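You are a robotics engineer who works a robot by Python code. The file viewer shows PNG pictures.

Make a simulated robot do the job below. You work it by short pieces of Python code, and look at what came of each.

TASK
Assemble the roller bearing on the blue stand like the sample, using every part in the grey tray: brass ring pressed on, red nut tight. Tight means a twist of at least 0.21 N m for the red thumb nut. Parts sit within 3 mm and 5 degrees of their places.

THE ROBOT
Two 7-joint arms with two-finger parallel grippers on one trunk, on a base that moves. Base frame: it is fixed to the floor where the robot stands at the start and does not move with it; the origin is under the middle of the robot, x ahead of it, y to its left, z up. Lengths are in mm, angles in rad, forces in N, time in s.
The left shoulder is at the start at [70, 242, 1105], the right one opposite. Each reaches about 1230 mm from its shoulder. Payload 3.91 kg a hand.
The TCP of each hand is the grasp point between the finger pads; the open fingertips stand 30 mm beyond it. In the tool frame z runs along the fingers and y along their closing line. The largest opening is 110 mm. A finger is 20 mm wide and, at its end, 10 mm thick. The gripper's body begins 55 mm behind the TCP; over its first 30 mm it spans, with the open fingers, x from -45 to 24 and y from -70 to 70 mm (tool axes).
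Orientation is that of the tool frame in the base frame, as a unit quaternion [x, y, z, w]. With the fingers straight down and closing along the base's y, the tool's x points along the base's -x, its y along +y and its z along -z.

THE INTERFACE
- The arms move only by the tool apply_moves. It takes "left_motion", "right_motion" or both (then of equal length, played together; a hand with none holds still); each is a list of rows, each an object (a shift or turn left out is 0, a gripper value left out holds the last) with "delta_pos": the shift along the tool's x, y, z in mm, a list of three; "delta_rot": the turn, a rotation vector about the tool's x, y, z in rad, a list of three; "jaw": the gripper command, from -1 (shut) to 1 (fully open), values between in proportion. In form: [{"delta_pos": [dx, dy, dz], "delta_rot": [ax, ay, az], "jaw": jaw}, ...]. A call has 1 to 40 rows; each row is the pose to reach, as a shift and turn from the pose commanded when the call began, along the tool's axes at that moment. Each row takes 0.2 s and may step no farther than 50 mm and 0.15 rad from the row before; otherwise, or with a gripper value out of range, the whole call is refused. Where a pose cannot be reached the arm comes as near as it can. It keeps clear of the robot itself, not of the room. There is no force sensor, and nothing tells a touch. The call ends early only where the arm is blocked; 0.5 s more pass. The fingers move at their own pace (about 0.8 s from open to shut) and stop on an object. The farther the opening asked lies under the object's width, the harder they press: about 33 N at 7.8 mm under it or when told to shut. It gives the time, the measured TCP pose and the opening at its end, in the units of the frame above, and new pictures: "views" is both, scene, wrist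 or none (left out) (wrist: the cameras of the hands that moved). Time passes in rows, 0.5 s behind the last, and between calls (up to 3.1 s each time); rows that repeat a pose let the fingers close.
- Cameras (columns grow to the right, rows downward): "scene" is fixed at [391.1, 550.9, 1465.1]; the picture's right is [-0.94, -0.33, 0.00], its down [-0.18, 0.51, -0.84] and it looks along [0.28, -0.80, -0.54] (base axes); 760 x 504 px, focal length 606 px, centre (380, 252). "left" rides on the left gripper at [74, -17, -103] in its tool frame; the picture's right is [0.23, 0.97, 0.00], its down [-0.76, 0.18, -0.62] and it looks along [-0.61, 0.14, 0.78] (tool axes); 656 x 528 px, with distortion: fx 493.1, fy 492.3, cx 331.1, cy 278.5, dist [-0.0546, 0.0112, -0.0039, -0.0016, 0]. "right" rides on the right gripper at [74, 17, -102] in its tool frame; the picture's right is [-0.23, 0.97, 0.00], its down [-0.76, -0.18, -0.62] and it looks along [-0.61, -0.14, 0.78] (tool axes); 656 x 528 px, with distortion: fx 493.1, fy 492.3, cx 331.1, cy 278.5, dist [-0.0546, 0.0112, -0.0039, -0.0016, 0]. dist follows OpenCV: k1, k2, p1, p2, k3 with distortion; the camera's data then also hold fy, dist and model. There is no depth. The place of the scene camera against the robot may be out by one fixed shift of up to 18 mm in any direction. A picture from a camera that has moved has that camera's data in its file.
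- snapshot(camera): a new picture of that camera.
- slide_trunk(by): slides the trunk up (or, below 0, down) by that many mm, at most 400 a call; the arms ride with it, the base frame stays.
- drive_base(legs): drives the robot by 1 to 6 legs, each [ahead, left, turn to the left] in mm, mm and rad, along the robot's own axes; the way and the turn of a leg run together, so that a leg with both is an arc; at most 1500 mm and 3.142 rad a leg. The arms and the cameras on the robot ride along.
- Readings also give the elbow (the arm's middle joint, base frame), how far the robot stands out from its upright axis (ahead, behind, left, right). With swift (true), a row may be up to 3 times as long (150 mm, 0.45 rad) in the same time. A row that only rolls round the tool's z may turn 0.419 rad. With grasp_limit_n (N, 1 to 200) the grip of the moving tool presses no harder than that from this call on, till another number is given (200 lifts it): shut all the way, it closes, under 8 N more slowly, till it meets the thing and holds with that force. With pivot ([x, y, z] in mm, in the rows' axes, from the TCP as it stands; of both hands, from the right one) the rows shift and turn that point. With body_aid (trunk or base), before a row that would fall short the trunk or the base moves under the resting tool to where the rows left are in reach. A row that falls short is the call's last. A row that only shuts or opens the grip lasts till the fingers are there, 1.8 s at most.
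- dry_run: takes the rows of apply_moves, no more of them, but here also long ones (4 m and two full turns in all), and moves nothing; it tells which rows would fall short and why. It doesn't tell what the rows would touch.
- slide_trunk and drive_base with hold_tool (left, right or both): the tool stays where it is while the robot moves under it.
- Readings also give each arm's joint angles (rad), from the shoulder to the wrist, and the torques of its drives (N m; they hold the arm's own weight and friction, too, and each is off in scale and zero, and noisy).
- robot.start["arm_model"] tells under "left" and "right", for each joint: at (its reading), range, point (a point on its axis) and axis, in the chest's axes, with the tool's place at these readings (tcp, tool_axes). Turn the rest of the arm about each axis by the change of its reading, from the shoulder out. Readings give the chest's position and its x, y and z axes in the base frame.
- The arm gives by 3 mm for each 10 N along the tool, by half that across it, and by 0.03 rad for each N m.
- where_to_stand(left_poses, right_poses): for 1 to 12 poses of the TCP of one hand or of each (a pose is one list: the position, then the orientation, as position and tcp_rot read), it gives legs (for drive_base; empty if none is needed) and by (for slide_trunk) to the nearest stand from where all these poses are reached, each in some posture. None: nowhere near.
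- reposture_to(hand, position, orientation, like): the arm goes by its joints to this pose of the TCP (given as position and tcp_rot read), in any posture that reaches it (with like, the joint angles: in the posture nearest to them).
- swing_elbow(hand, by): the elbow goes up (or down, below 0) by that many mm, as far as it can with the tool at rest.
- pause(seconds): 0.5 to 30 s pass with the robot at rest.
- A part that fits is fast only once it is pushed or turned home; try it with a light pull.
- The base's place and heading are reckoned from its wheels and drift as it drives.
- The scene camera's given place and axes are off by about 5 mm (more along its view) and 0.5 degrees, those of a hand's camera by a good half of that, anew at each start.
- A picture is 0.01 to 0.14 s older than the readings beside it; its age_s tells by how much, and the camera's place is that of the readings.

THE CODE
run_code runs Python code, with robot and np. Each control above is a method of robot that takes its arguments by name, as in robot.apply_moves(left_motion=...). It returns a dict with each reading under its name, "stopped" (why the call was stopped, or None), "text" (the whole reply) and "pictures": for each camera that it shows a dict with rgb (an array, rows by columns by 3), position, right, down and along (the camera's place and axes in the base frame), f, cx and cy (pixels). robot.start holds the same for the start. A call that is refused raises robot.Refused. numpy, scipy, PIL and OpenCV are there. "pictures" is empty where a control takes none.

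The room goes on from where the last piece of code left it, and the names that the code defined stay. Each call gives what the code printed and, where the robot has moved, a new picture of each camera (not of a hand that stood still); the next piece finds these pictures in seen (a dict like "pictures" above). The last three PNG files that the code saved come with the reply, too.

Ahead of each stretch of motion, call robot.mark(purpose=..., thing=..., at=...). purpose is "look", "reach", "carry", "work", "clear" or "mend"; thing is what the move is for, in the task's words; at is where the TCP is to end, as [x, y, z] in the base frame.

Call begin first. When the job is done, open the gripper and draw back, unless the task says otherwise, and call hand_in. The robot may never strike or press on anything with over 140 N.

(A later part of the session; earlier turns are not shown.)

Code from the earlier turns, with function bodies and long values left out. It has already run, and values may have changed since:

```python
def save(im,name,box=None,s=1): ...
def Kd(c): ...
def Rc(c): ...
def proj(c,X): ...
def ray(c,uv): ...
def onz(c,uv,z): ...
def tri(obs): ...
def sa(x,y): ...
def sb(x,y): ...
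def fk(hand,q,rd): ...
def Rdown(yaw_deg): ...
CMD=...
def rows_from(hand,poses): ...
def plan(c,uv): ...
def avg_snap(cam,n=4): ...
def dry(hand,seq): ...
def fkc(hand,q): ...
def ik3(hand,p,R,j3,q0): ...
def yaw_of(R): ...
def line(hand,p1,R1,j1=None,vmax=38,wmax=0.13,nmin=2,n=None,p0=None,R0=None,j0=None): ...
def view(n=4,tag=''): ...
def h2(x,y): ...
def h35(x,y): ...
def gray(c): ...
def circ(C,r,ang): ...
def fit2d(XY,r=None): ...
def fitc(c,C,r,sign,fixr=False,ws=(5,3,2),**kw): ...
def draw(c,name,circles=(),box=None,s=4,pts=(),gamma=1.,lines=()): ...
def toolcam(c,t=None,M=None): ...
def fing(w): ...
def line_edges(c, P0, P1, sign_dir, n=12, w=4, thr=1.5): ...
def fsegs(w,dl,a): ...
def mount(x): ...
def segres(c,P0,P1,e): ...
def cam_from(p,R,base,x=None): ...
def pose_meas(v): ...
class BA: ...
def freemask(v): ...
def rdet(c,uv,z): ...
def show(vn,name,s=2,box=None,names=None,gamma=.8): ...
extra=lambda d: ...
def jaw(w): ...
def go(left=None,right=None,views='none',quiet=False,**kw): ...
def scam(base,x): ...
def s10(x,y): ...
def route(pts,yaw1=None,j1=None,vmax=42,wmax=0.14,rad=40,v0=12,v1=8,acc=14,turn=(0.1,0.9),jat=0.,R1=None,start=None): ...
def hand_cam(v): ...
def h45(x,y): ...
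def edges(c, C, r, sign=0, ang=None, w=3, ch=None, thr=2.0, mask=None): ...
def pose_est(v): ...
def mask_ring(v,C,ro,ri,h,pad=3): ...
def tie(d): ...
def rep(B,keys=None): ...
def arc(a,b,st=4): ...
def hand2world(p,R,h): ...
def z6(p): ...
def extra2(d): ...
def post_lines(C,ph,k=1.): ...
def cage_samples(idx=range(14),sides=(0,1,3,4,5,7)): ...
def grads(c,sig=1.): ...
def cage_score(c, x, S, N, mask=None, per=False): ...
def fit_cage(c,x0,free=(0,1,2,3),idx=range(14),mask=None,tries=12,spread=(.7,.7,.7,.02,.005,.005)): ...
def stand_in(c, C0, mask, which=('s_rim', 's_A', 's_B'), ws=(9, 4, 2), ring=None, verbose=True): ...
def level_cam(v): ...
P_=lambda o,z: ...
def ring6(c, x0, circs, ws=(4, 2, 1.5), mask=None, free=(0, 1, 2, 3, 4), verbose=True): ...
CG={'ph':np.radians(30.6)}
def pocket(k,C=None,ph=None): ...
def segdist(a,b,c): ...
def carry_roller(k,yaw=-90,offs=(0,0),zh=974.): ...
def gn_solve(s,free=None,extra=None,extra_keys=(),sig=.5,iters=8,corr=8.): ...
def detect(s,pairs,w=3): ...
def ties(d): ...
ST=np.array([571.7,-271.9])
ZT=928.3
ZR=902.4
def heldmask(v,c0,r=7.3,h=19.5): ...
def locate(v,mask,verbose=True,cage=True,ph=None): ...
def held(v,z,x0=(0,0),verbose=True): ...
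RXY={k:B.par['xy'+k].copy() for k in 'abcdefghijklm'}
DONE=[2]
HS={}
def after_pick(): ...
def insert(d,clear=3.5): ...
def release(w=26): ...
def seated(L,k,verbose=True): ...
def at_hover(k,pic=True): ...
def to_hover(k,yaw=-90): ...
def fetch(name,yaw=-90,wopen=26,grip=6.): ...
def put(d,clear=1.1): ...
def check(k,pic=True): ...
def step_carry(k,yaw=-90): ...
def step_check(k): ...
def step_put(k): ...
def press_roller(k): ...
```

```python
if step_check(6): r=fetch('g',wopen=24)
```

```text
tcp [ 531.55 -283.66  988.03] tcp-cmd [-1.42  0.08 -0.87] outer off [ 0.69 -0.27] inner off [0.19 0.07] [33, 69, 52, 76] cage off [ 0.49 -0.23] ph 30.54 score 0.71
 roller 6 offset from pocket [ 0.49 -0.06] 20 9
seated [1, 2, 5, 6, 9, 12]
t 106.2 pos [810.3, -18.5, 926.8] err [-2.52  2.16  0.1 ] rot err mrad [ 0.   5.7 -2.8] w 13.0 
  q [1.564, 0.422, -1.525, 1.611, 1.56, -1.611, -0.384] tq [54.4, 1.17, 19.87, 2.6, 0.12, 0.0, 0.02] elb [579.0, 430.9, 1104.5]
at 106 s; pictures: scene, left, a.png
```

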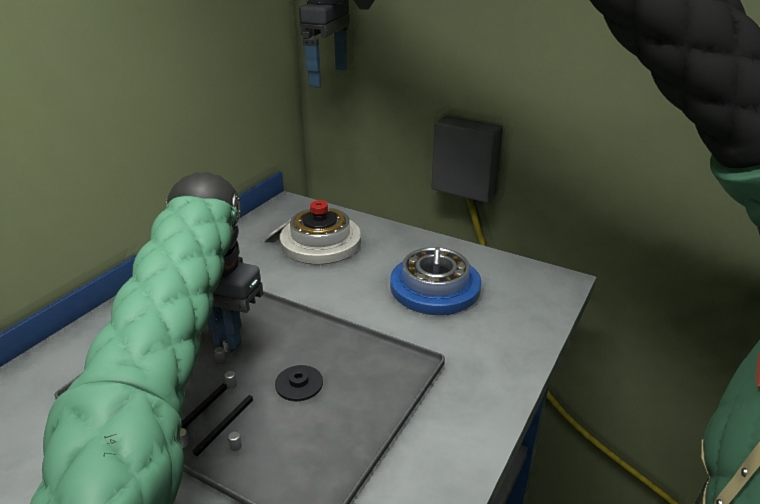

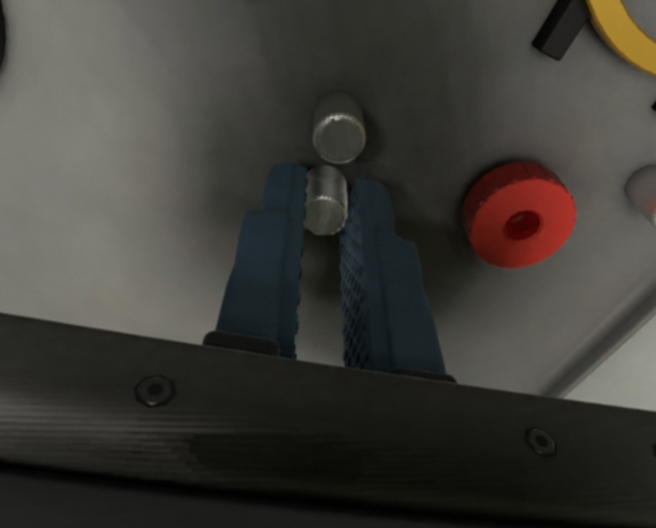

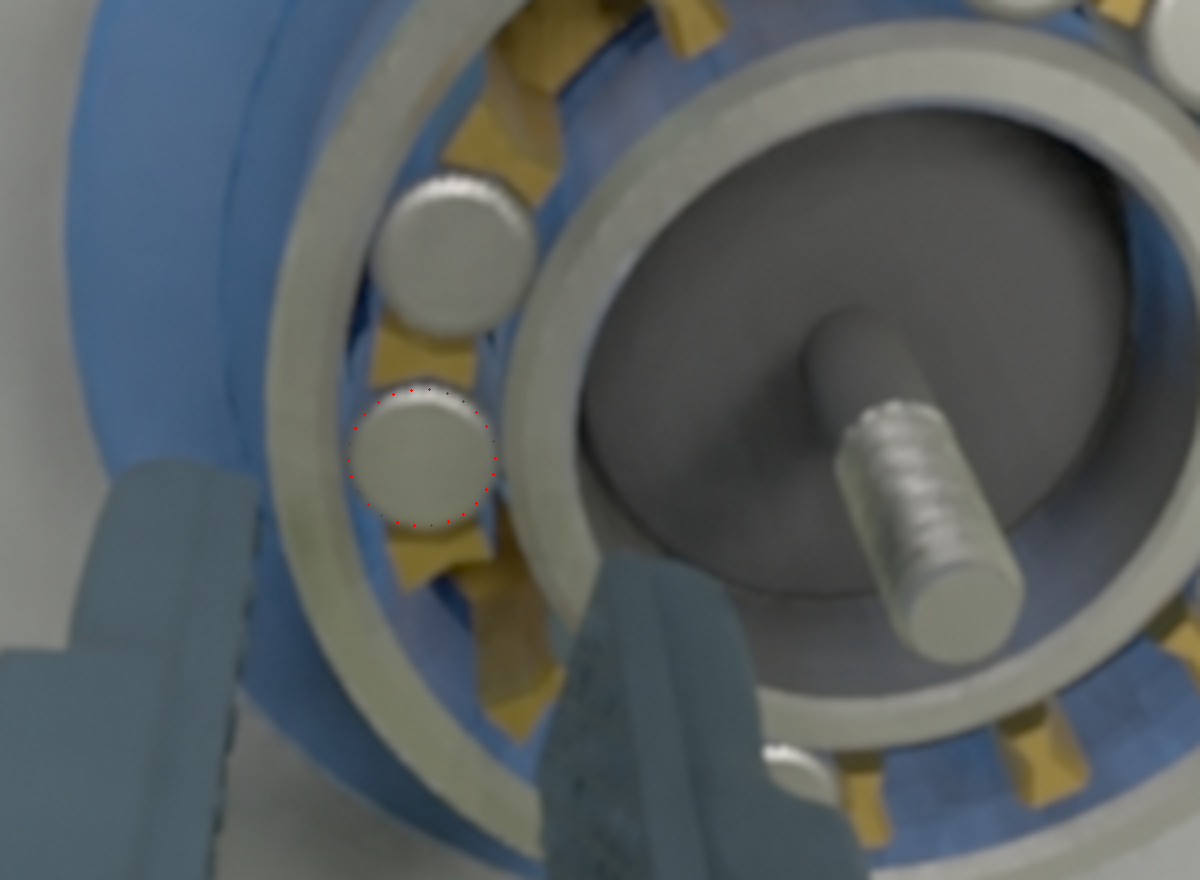

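```python
CG['inner']=np.array([.2,.07])
def step_check(k):
    L=check(k); C=seated(L,k,False); pk=pocket(k,L['cage'],L['cage'][3]); ok=np.linalg.norm(C[:2]-pk)<.9
    l=L['l']; az=np.degrees(np.arctan2(*(pk-l['position'][:2])[::-1]))
    ok=ok and len(edges(l,C-[0,0,.2],6.55,-1,ang=arc(az-70,az+70,7),w=2,thr=1.5)[0])>=12
    CG['inner']=L['inner']-L['stand'][:2]
    if ok and k not in DONE: DONE.append(k)
    print('seated' if ok else 'NOT SEATED',sorted(DONE)); return ok
r=step_carry(4)
```

```text
roller top [  2.22   0.51 -24.06] bottom [  1.55   0.34 -43.26] 19 11 22
 opening 13.0 z in hand -24.06
t 109.2 pos [535.6, -249.5, 973.7] err [-2.57 -1.1  -1.66] rot err mrad [ 1.4  1.4 -2.8] w 13.0 
  q [1.628, 0.073, -1.494, 1.888, 1.642, -1.63, 0.248] tq [46.14, 0.81, 19.21, 0.28, 0.22, 0.05, 0.0] elb [610.5, 246.5, 1138.7]
at 109 s; pictures: scene, left
```

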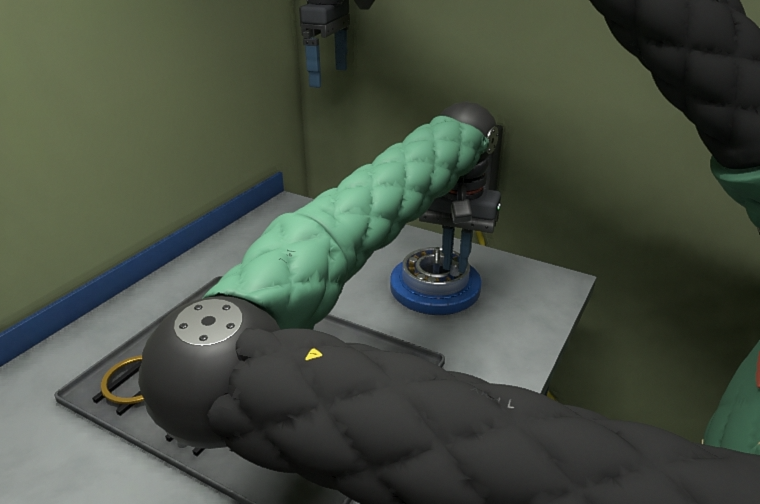

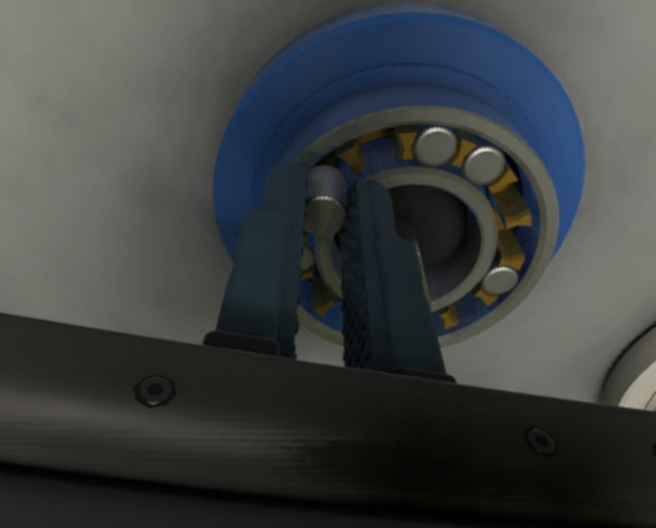

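```python
r=step_put(4)
```

```text
tcp [ 535.96 -248.43  974.17] tcp-cmd [-2.21 -0.03 -1.19] outer off [ 0.67 -0.08] inner off [0.12 0.28] [54, 53, 51, 45] cage off [ 0.35 -0.2 ] ph 30.32 score 0.51
 gap 14.13 gap mid - pocket 0.03 roller top [2.48 0.12] bottom-top [-0.94  0.09] [14, 13, 22] -> shift [1.81 0.85] ring top z -45.87
t 110.3 pos [538.1, -247.2, 960.1] err [-1.89  0.35 -0.8 ] rot err mrad [ 0.   2.8 -2.8] w 13.0 
  q [1.614, 0.079, -1.508, 1.89, 1.625, -1.62, 0.243] tq [46.72, 2.83, 18.93, 0.68, -0.03, -0.35, 0.03] elb [614.7, 249.7, 1131.0]
t 111.6 pos [538.6, -246.5, 990.6] err [-1.39  1.05 -0.3 ] rot err mrad [ 0.   2.8 -2.8] w 24.0 
  q [1.639, 0.079, -1.473, 1.883, 1.66, -1.646, 0.241] tq [45.5, 0.97, 18.49, -0.13, 0.06, 0.04, 0.02] elb [611.6, 247.5, 1144.6]
at 112 s; pictures: scene, left, a.png
```

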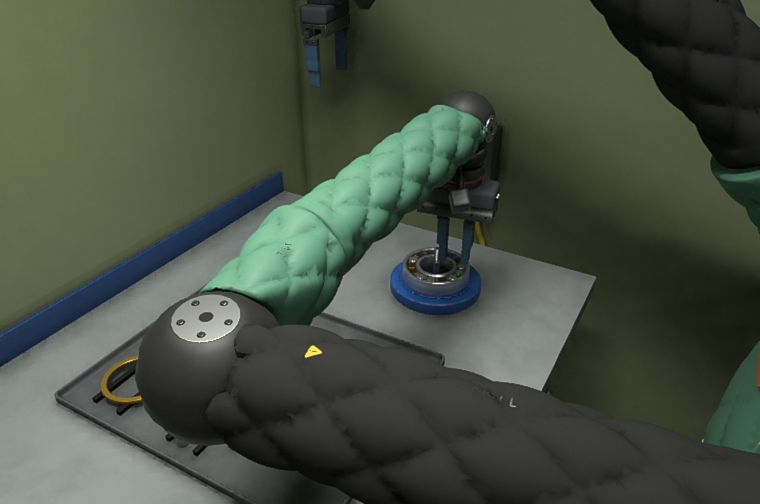

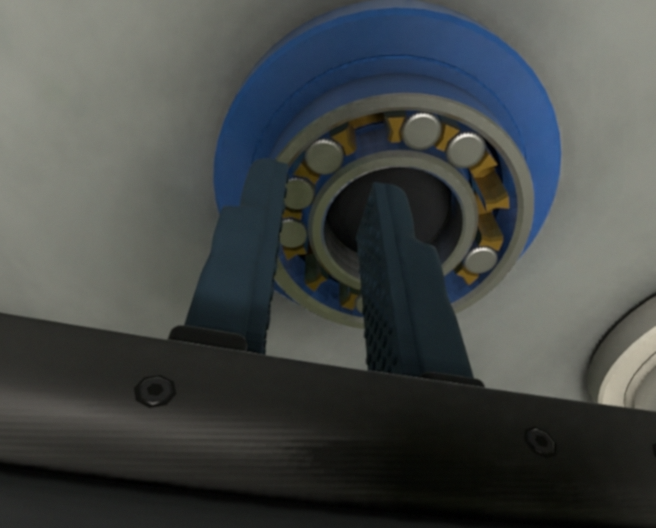

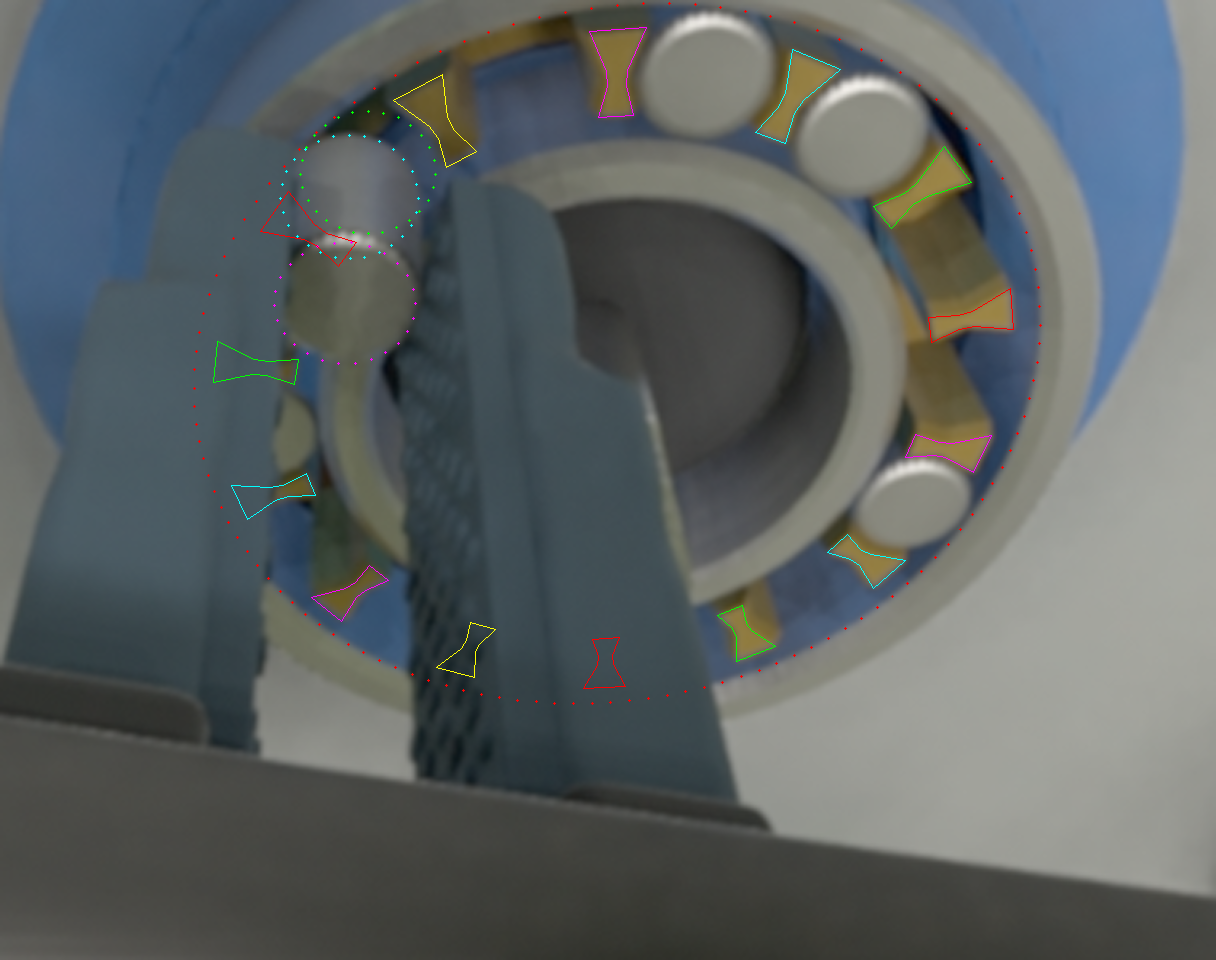

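```python
if step_check(4): r=fetch('h',wopen=24)
```

```text
tcp [ 538.75 -246.19  990.79] tcp-cmd [-1.23  1.37 -0.11] outer off [ 0.7  -0.12] inner off [0.25 0.11] [51, 58, 52, 64] cage off [ 0.51 -0.03] ph 28.97 score 0.68
 roller 4 offset from pocket [-0.02 -0.22] 20 9
seated [1, 2, 4, 5, 6, 9, 12]
t 115.8 pos [808.4, 4.6, 925.6] err [-2.11  1.68 -1.1 ] rot err mrad [ 1.4  1.4 -2.8] w 12.8 
  q [1.569, 0.463, -1.529, 1.637, 1.564, -1.609, -0.396] tq [53.59, 0.09, 19.84, 2.12, -0.01, 0.01, 0.07] elb [571.5, 452.8, 1105.3]
at 116 s; pictures: scene, left, a.png
```

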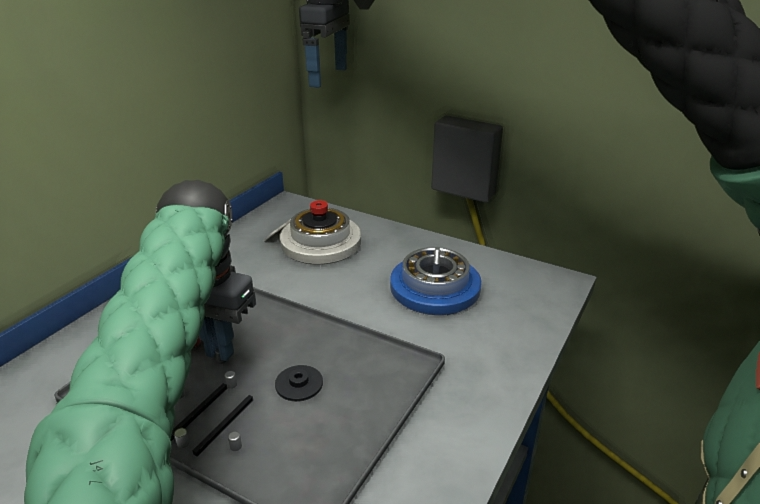

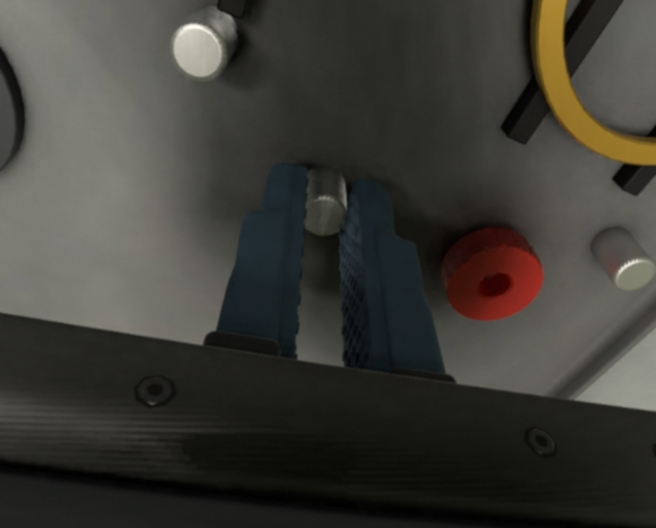

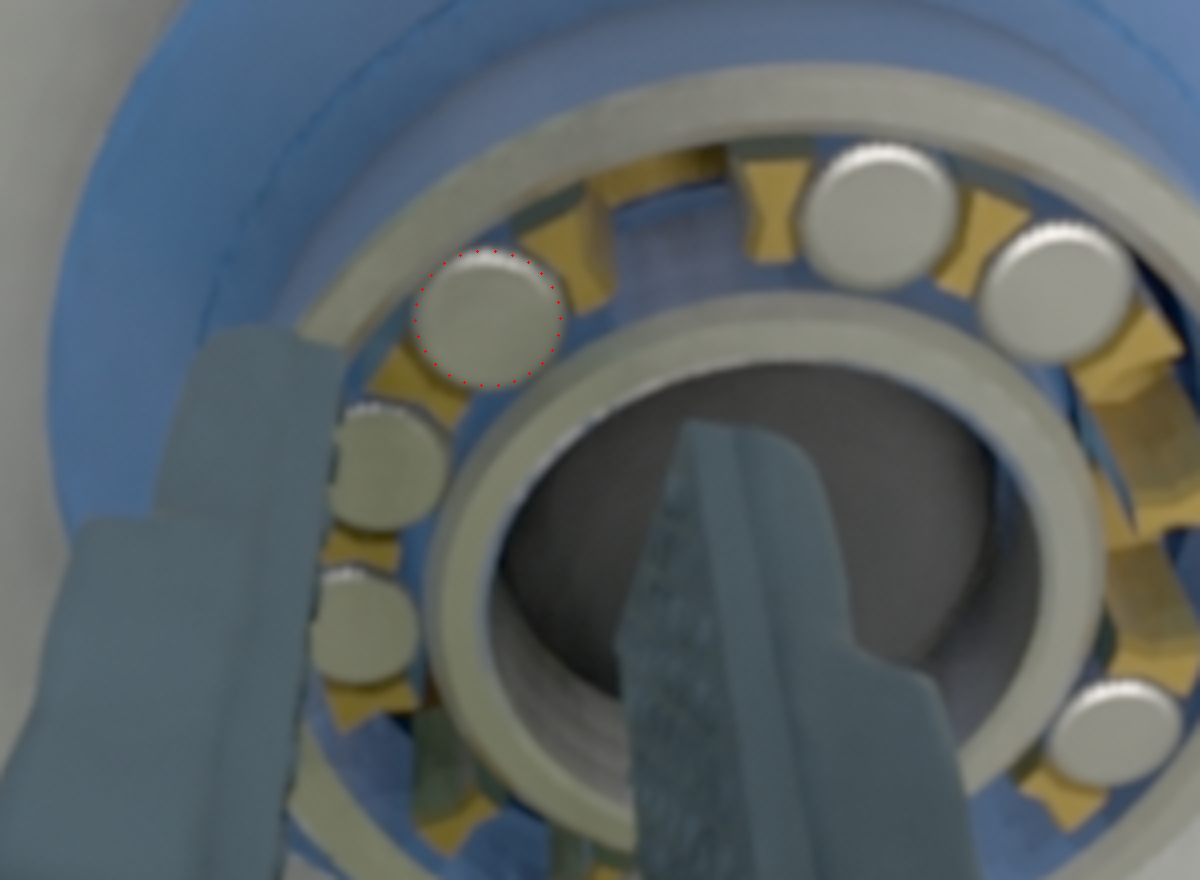

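```python
def step_put(k):
    d=at_hover(k); L=HS['L']; er=HS['er']
    assert np.linalg.norm(d)<3.2 and -54<L['stand'][2]<-44, 'odd hover'
    inner=L['stand'][:2]+CG['inner']; gap=(L['outer']-inner)@er+14.6
    if gap<14.0:
        rb=hand2world(np.zeros(3),L['R'],HS['Ct']+[-.95,0,0])[:2]; cur=(rb+d-inner)@er; d=d+er*max(0,41.0-cur)
    e=(L['tcp']-CMD['left'][0])[:2]; d=d+.6*(e-np.array([-1.0,.55])); print(' commanded shift',d)
    put(d,clear=1.8); return release(24)
def fetch(name,yaw=-90,wopen=24,grip=6.):
    xy=RXY[name]+np.array([1.0,-1.8]); z=ZR+30-grip+.4; p0=CMD['left'][0]
    robot.mark(purpose='reach',thing='roller',at=[xy[0],xy[1],z])
    pts=[[xy[0],xy[1],975],[xy[0],xy[1],z]]
    if segdist(p0,xy,ST)<40 and p0[2]<998: pts=[[p0[0],p0[1],1010]]+[[xy[0],xy[1],985],[xy[0],xy[1],z]]
    path=route(pts,yaw1=yaw,j1=jaw(wopen),jat=8,vmax=47,rad=18,v0=14,v1=3.5,acc=11,turn=(.1,.7))
    path+=[(path[-1][0],path[-1][1],jaw(8.5))]
    return go(path)
r=step_carry(3)
```

```text
roller top [  1.93   0.34 -23.71] bottom [  1.45   0.   -42.91] 17 10 18
 opening 12.8 z in hand -23.71
t 118.6 pos [552.7, -236.0, 973.2] err [ 0.04 -0.61 -1.81] rot err mrad [ 1.4  1.4 -2.8] w 12.8 
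  q [1.627, 0.103, -1.494, 1.887, 1.641, -1.635, 0.216] tq [47.33, 0.24, 19.32, 1.31, 0.12, 0.07, 0.12] elb [614.9, 261.5, 1137.4]
at 119 s; pictures: scene, left
```

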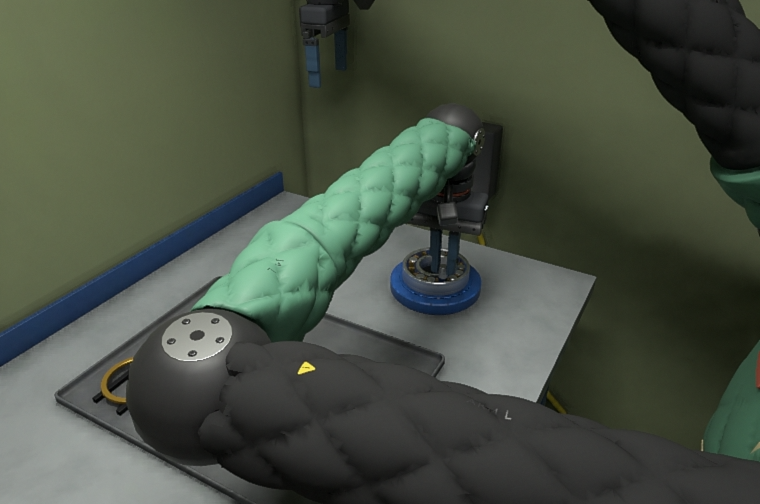

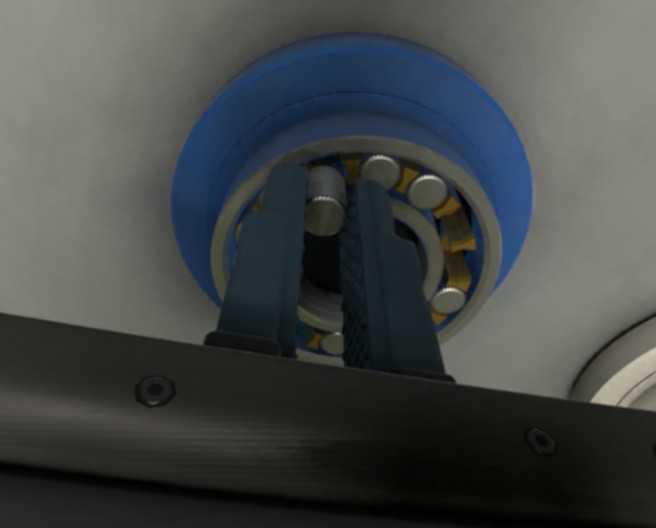

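```python
r=step_put(3)
```

```text
tcp [ 552.02 -235.02  974.2 ] tcp-cmd [-0.64  0.37 -0.81] outer off [ 0.73 -0.03] inner off [0.1  0.25] [58, 36, 43, 7] cage off [0.5  0.01] ph 28.98 score 0.34
 gap 14.25 gap mid - pocket 0.02 roller top [2.33 0.09] bottom-top [-0.72 -0.15] [19, 13, 22] -> shift [0.18 0.52] ring top z -45.90
 commanded shift [0.39 0.41]
t 119.8 pos [552.5, -235.6, 959.6] err [-0.55 -0.62 -0.99] rot err mrad [ 4.2  1.4 -2.8] w 12.8 
  q [1.613, 0.101, -1.506, 1.887, 1.623, -1.627, 0.216] tq [46.64, -0.12, 19.41, 1.61, 0.01, 0.39, 0.04] elb [612.0, 259.7, 1130.4]
t 121.8 pos [552.7, -233.5, 990.3] err [-0.35  1.48 -0.29] rot err mrad [ 4.2  1.4 -2.8] w 23.9 
  q [1.637, 0.101, -1.473, 1.881, 1.658, -1.653, 0.213] tq [45.58, 1.68, 18.83, 0.68, -0.04, 0.15, 0.06] elb [608.7, 259.4, 1140.8]
at 122 s; pictures: scene, left, a.png
```

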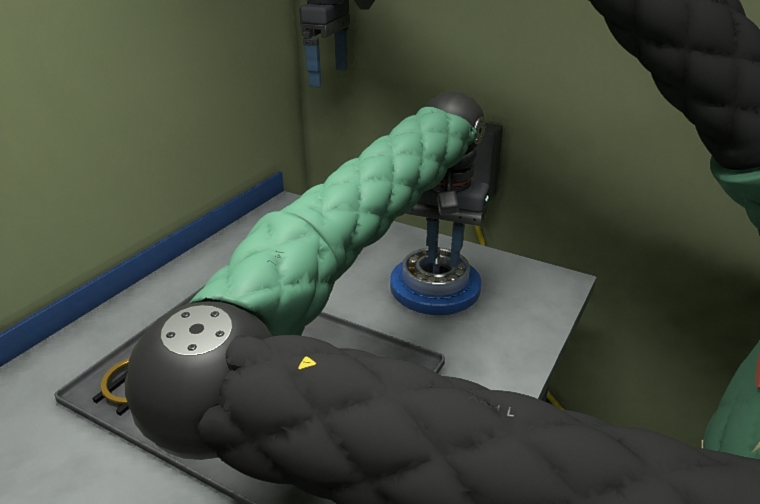

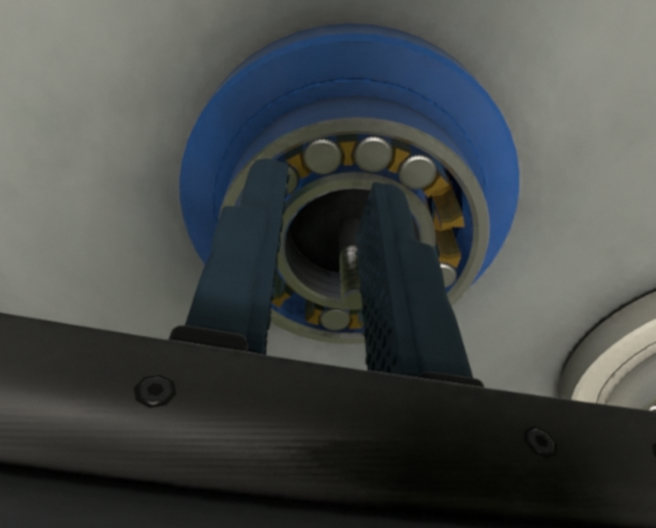

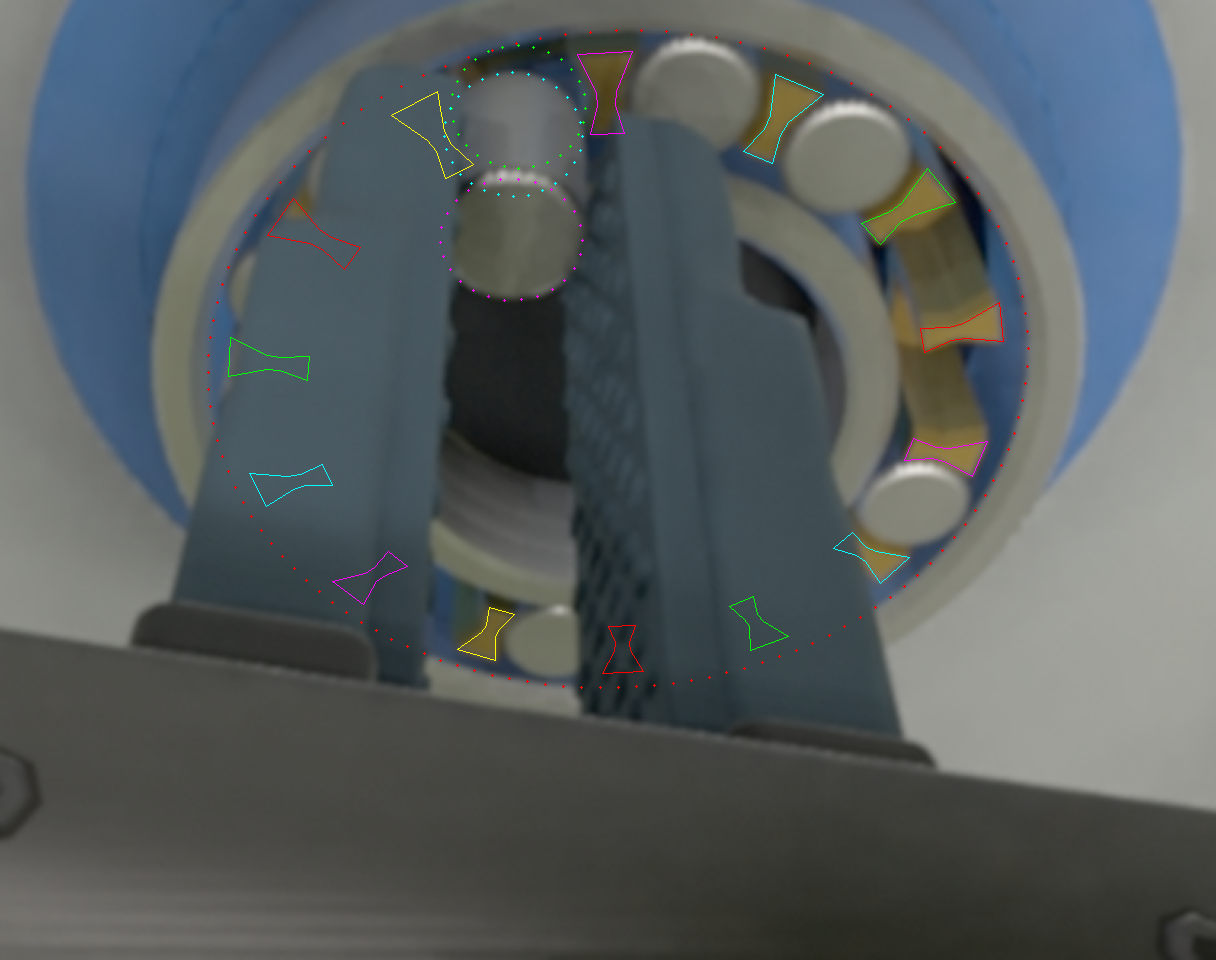

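```python
if step_check(3): r=fetch('d')
```

```text
tcp [ 552.35 -234.8   990.45] tcp-cmd [-0.71  0.19 -0.13] outer off [ 0.73 -0.08] inner off [ 0.3  -0.12] [58, 45, 49, 43] cage off [ 0.23 -0.52] ph 29.36 score 0.42
 roller 3 offset from pocket [0.06 0.  ] 20 9
seated [1, 2, 3, 4, 5, 6, 9, 12]
t 126.1 pos [770.6, 37.7, 925.3] err [-0.96 -1.36 -1.5 ] rot err mrad [ 1.4  7.1 -2.8] w 12.7 
  q [1.56, 0.548, -1.518, 1.763, 1.564, -1.618, -0.36] tq [50.77, 0.26, 19.61, 2.05, 0.02, 0.02, 0.08] elb [554.1, 492.5, 1103.0]
at 126 s; pictures: scene, left, a.png
```

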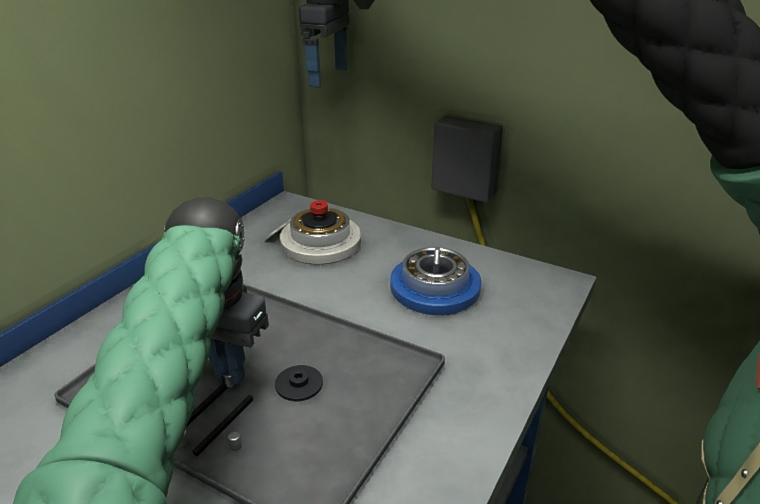

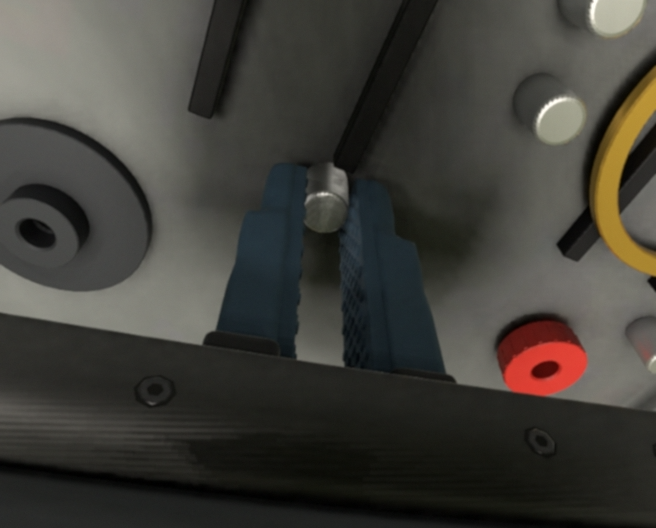

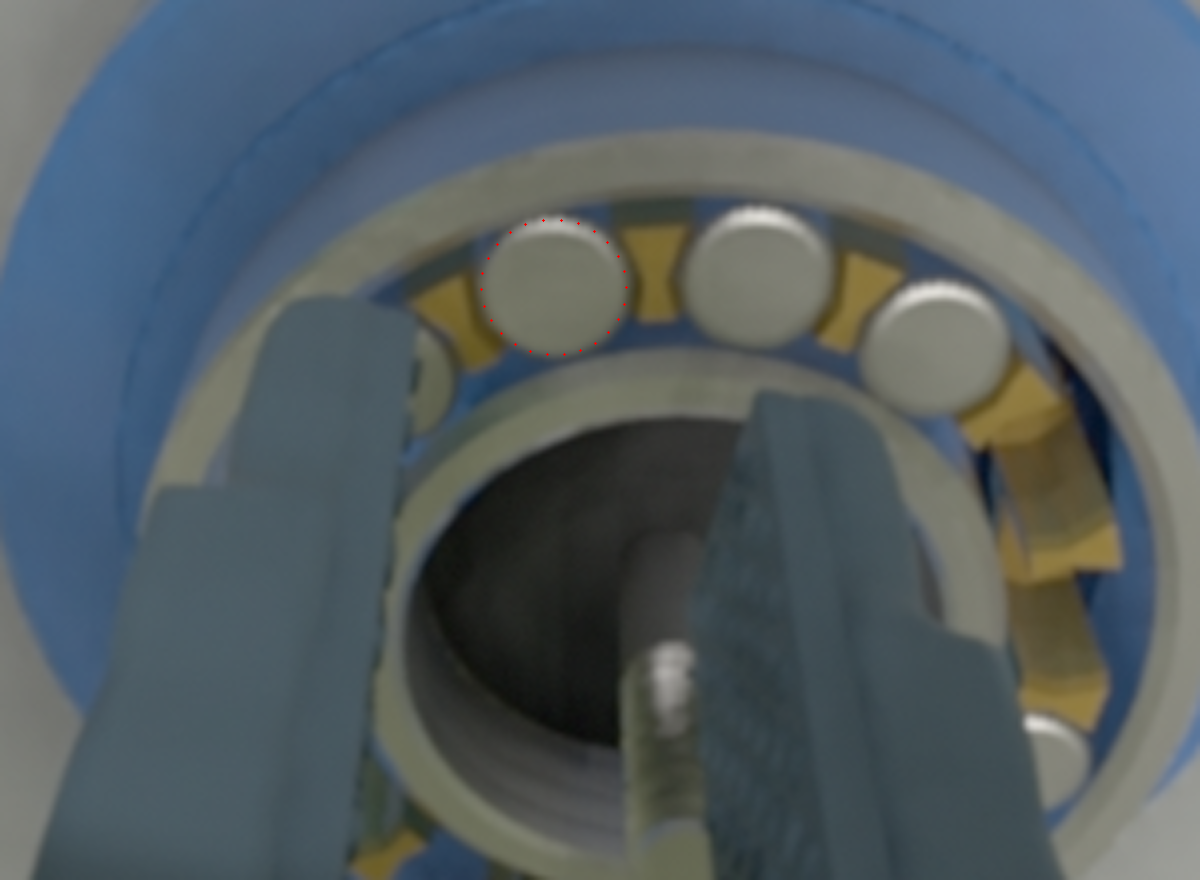

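```python
r=step_carry(7)
```

```text
roller top [  0.89   0.18 -23.56] bottom [  0.38   0.62 -42.76] 18 15 19
 opening 12.7 z in hand -23.56
t 130.0 pos [542.0, -300.0, 972.9] err [-0.06  0.51 -1.96] rot err mrad [ 2.8  5.7 -2.8] w 12.7 
  q [1.635, -0.017, -1.501, 1.782, 1.644, -1.627, 0.23] tq [46.56, 1.97, 19.8, 0.65, 0.14, 0.22, 0.07] elb [608.8, 193.6, 1142.6]
at 130 s; pictures: scene, left
```

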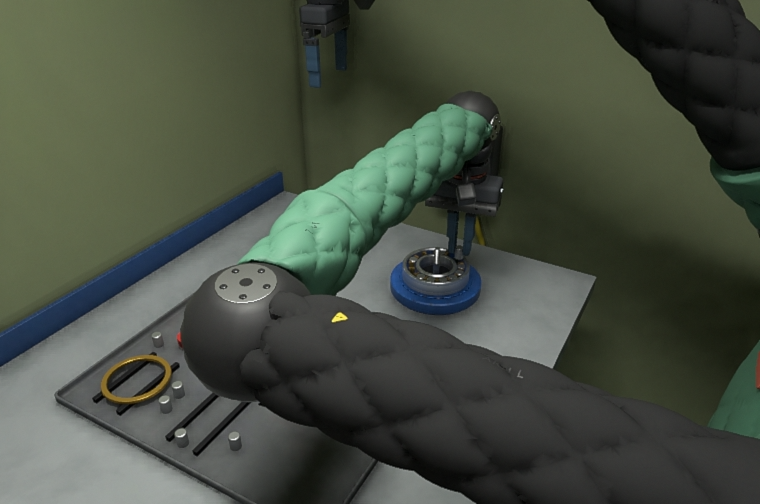

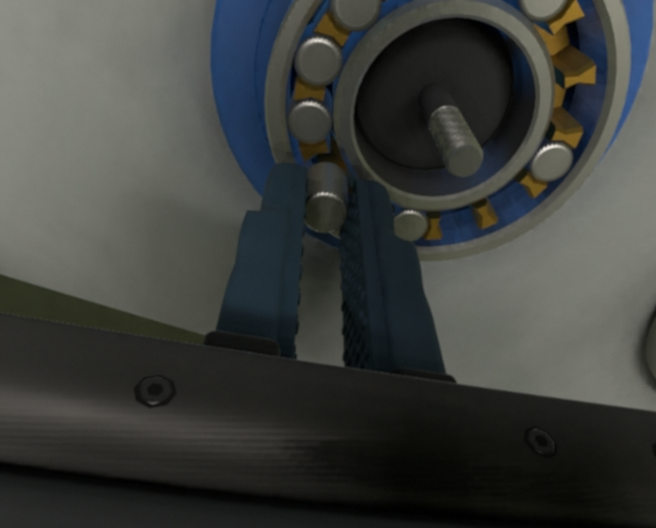

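```python
def step_put(k):
    d=at_hover(k); L=HS['L']; er=HS['er']
    assert np.linalg.norm(d)<3.2 and -54<L['stand'][2]<-44, 'odd hover'
    e=(L['tcp']-CMD['left'][0])[:2]; d=d+.5*(e-np.array([-1.0,.45]))+[0,.2]; print(' commanded shift',d)
    put(d,clear=1.8); return release(24)
r=step_put(7)
```

```text
tcp [ 541.2  -300.04  973.47] tcp-cmd [-0.86  0.46 -1.39] outer off [0.62 0.03] inner off [0.29 0.01] [23, 45, 41, 86] cage off [ 0.31 -0.24] ph 29.46 score 0.56
 gap 14.27 gap mid - pocket -0.25 roller top [0.93 0.13] bottom-top [-0.77 -0.01] [16, 14, 22] -> shift [0.41 0.15] ring top z -45.17
 commanded shift [0.48 0.35]
t 131.1 pos [540.6, -300.0, 959.8] err [-1.94  0.15 -0.9 ] rot err mrad [ 2.8  5.7 -2.8] w 12.7 
  q [1.623, -0.017, -1.513, 1.784, 1.628, -1.618, 0.232] tq [46.4, 0.96, 19.74, 0.73, 0.07, 0.07, 0.01] elb [607.1, 195.7, 1130.6]
t 132.4 pos [540.4, -298.3, 989.5] err [-2.14  1.85 -1.2 ] rot err mrad [-2.8  2.8 -2.8] w 23.9 
  q [1.646, -0.016, -1.478, 1.782, 1.655, -1.641, 0.23] tq [45.67, 1.86, 19.43, 0.57, 0.08, 0.01, -0.03] elb [608.8, 199.0, 1147.0]
at 132 s; pictures: scene, left, a.png
```

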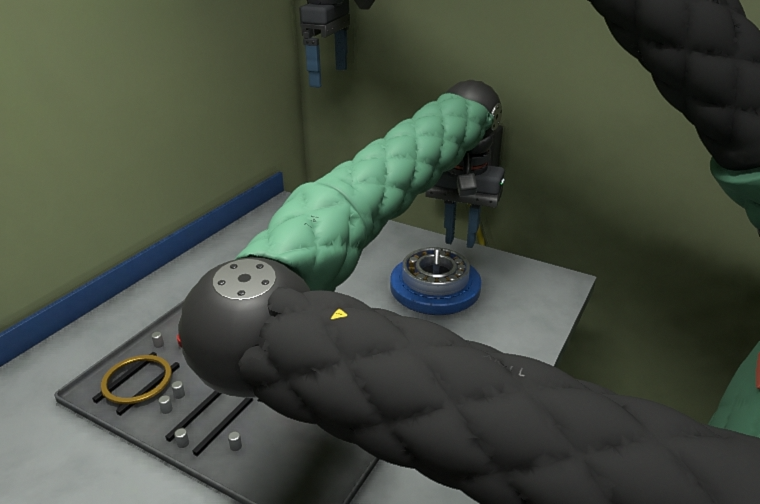

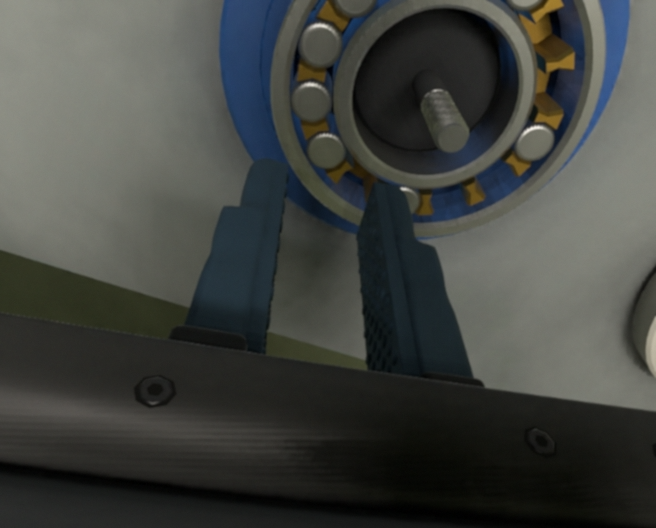

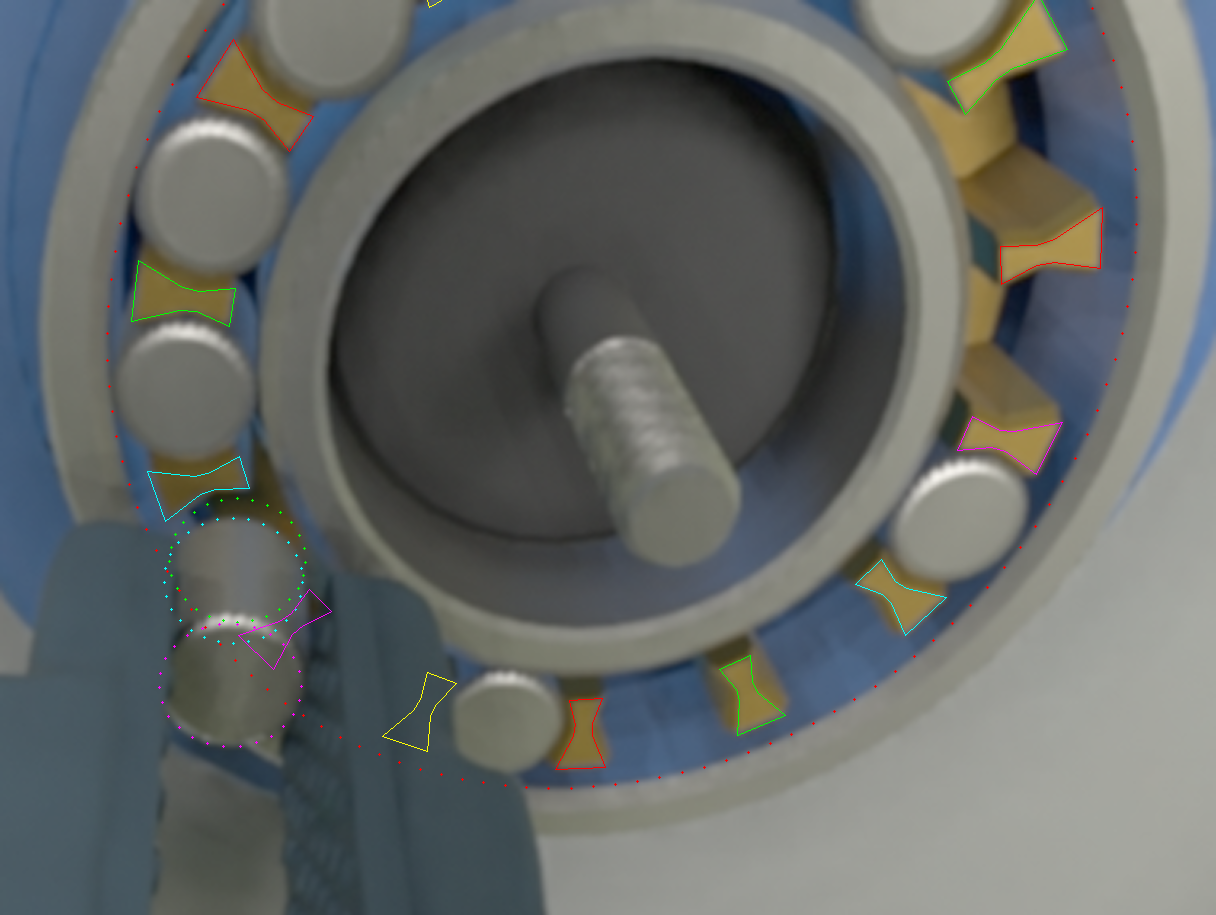

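```python
if step_check(7): r=fetch('b')
```

```text
tcp [ 540.91 -299.38  989.97] tcp-cmd [-1.64  0.77 -0.73] outer off [ 0.62 -0.09] inner off [ 0.32 -0.05] [31, 53, 46, 90] cage off [0.11 0.24] ph 28.70 score 0.63
 roller 7 offset from pocket [0.32 0.13] 20 8
seated [1, 2, 3, 4, 5, 6, 7, 9, 12]
t 136.9 pos [710.5, 129.8, 927.2] err [-1.27  1.58  0.4 ] rot err mrad [0.  2.8 0. ] w 13.0 
  q [1.548, 0.749, -1.496, 1.965, 1.569, -1.628, -0.356] tq [45.67, -0.51, 18.64, 1.37, 0.05, 0.06, -0.11] elb [489.0, 581.1, 1092.3]
at 137 s; pictures: scene, left, a.png
```

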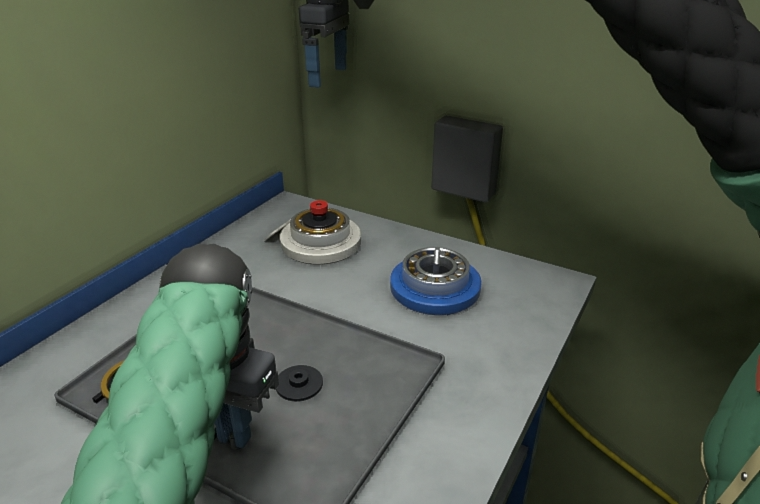

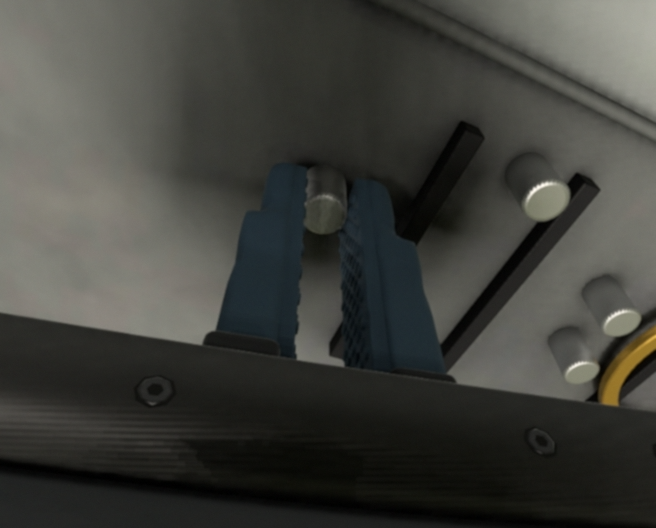

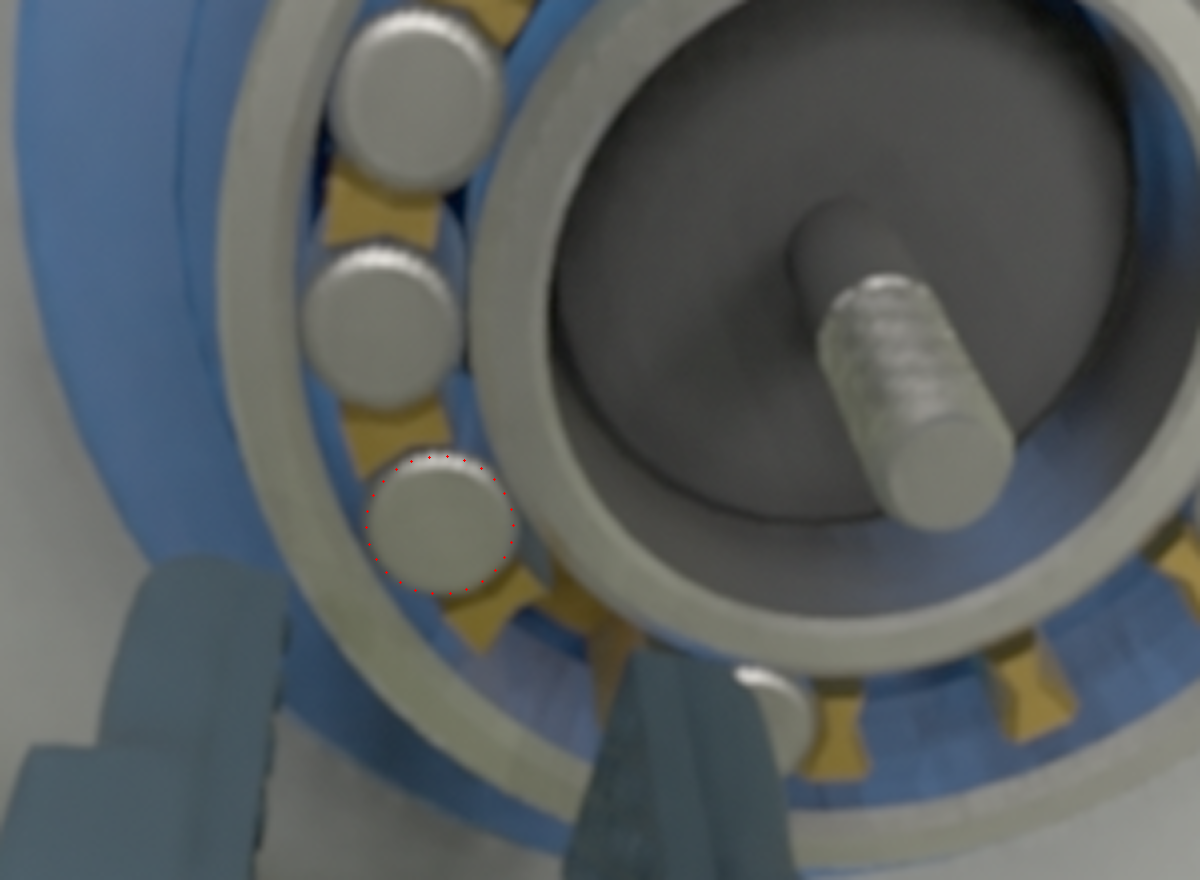

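```python
r=step_carry(8)
```

```text
roller top [  2.22   0.14 -24.82] bottom [  2.25  -0.65 -44.02] 19 13 18
 opening 13.0 z in hand -24.82
t 141.1 pos [555.1, -309.0, 976.0] err [-1.52 -0.04 -0.12] rot err mrad [-1.4  1.4  0. ] w 13.0 
  q [1.625, -0.03, -1.491, 1.744, 1.627, -1.639, 0.204] tq [46.19, 1.2, 19.76, 0.47, 0.12, 0.07, 0.02] elb [608.5, 190.1, 1138.4]
at 141 s; pictures: scene, left
```

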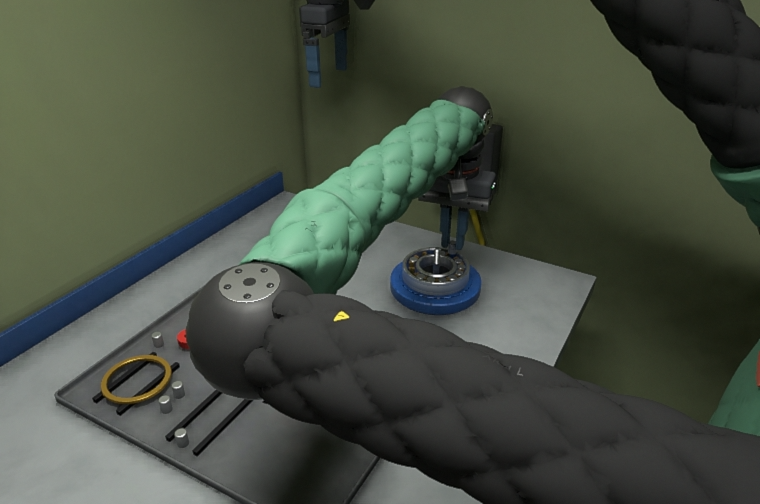

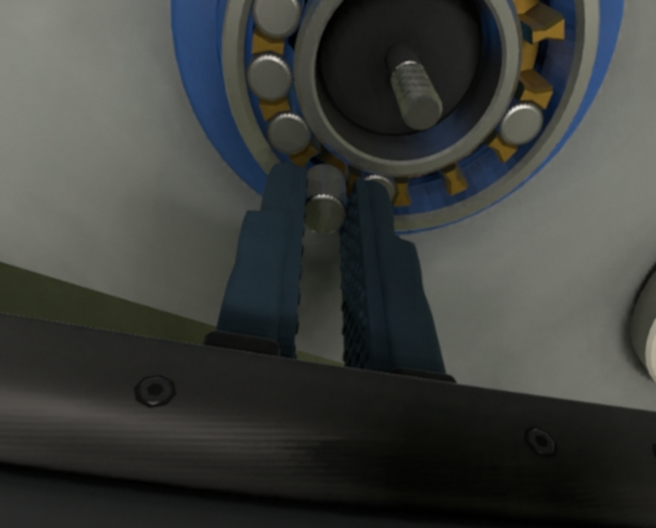

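```python
r=step_put(8)
```

```text
tcp [ 555.01 -308.18  976.48] tcp-cmd [-1.61  0.78  0.36] outer off [0.59 0.22] inner off [0.28 0.29] [35, 42, 28, 67] cage off [-0.08  0.62] ph 28.68 score 0.46
 gap 14.25 gap mid - pocket 0.28 roller top [2.41 0.07] bottom-top [-0.88 -0.06] [10, 13, 22] -> shift [0.58 0.2 ] ring top z -48.18
 commanded shift [0.27 0.57]
t 142.3 pos [555.2, -306.7, 959.2] err [-1.69  1.69 -0.68] rot err mrad [-1.4  1.4  0. ] w 13.0 
  q [1.623, -0.026, -1.515, 1.749, 1.621, -1.614, 0.204] tq [46.03, 1.66, 18.9, 1.74, 0.28, -0.14, 0.08] elb [607.1, 188.8, 1133.4]
t 143.7 pos [556.0, -305.9, 989.5] err [-0.89  2.49 -0.38] rot err mrad [0.  2.8 0. ] w 23.8 
  q [1.648, -0.026, -1.482, 1.74, 1.651, -1.642, 0.201] tq [45.65, 1.6, 19.3, 0.15, -0.02, 0.13, 0.02] elb [606.5, 190.6, 1150.6]
at 144 s; pictures: scene, left, a.png
```

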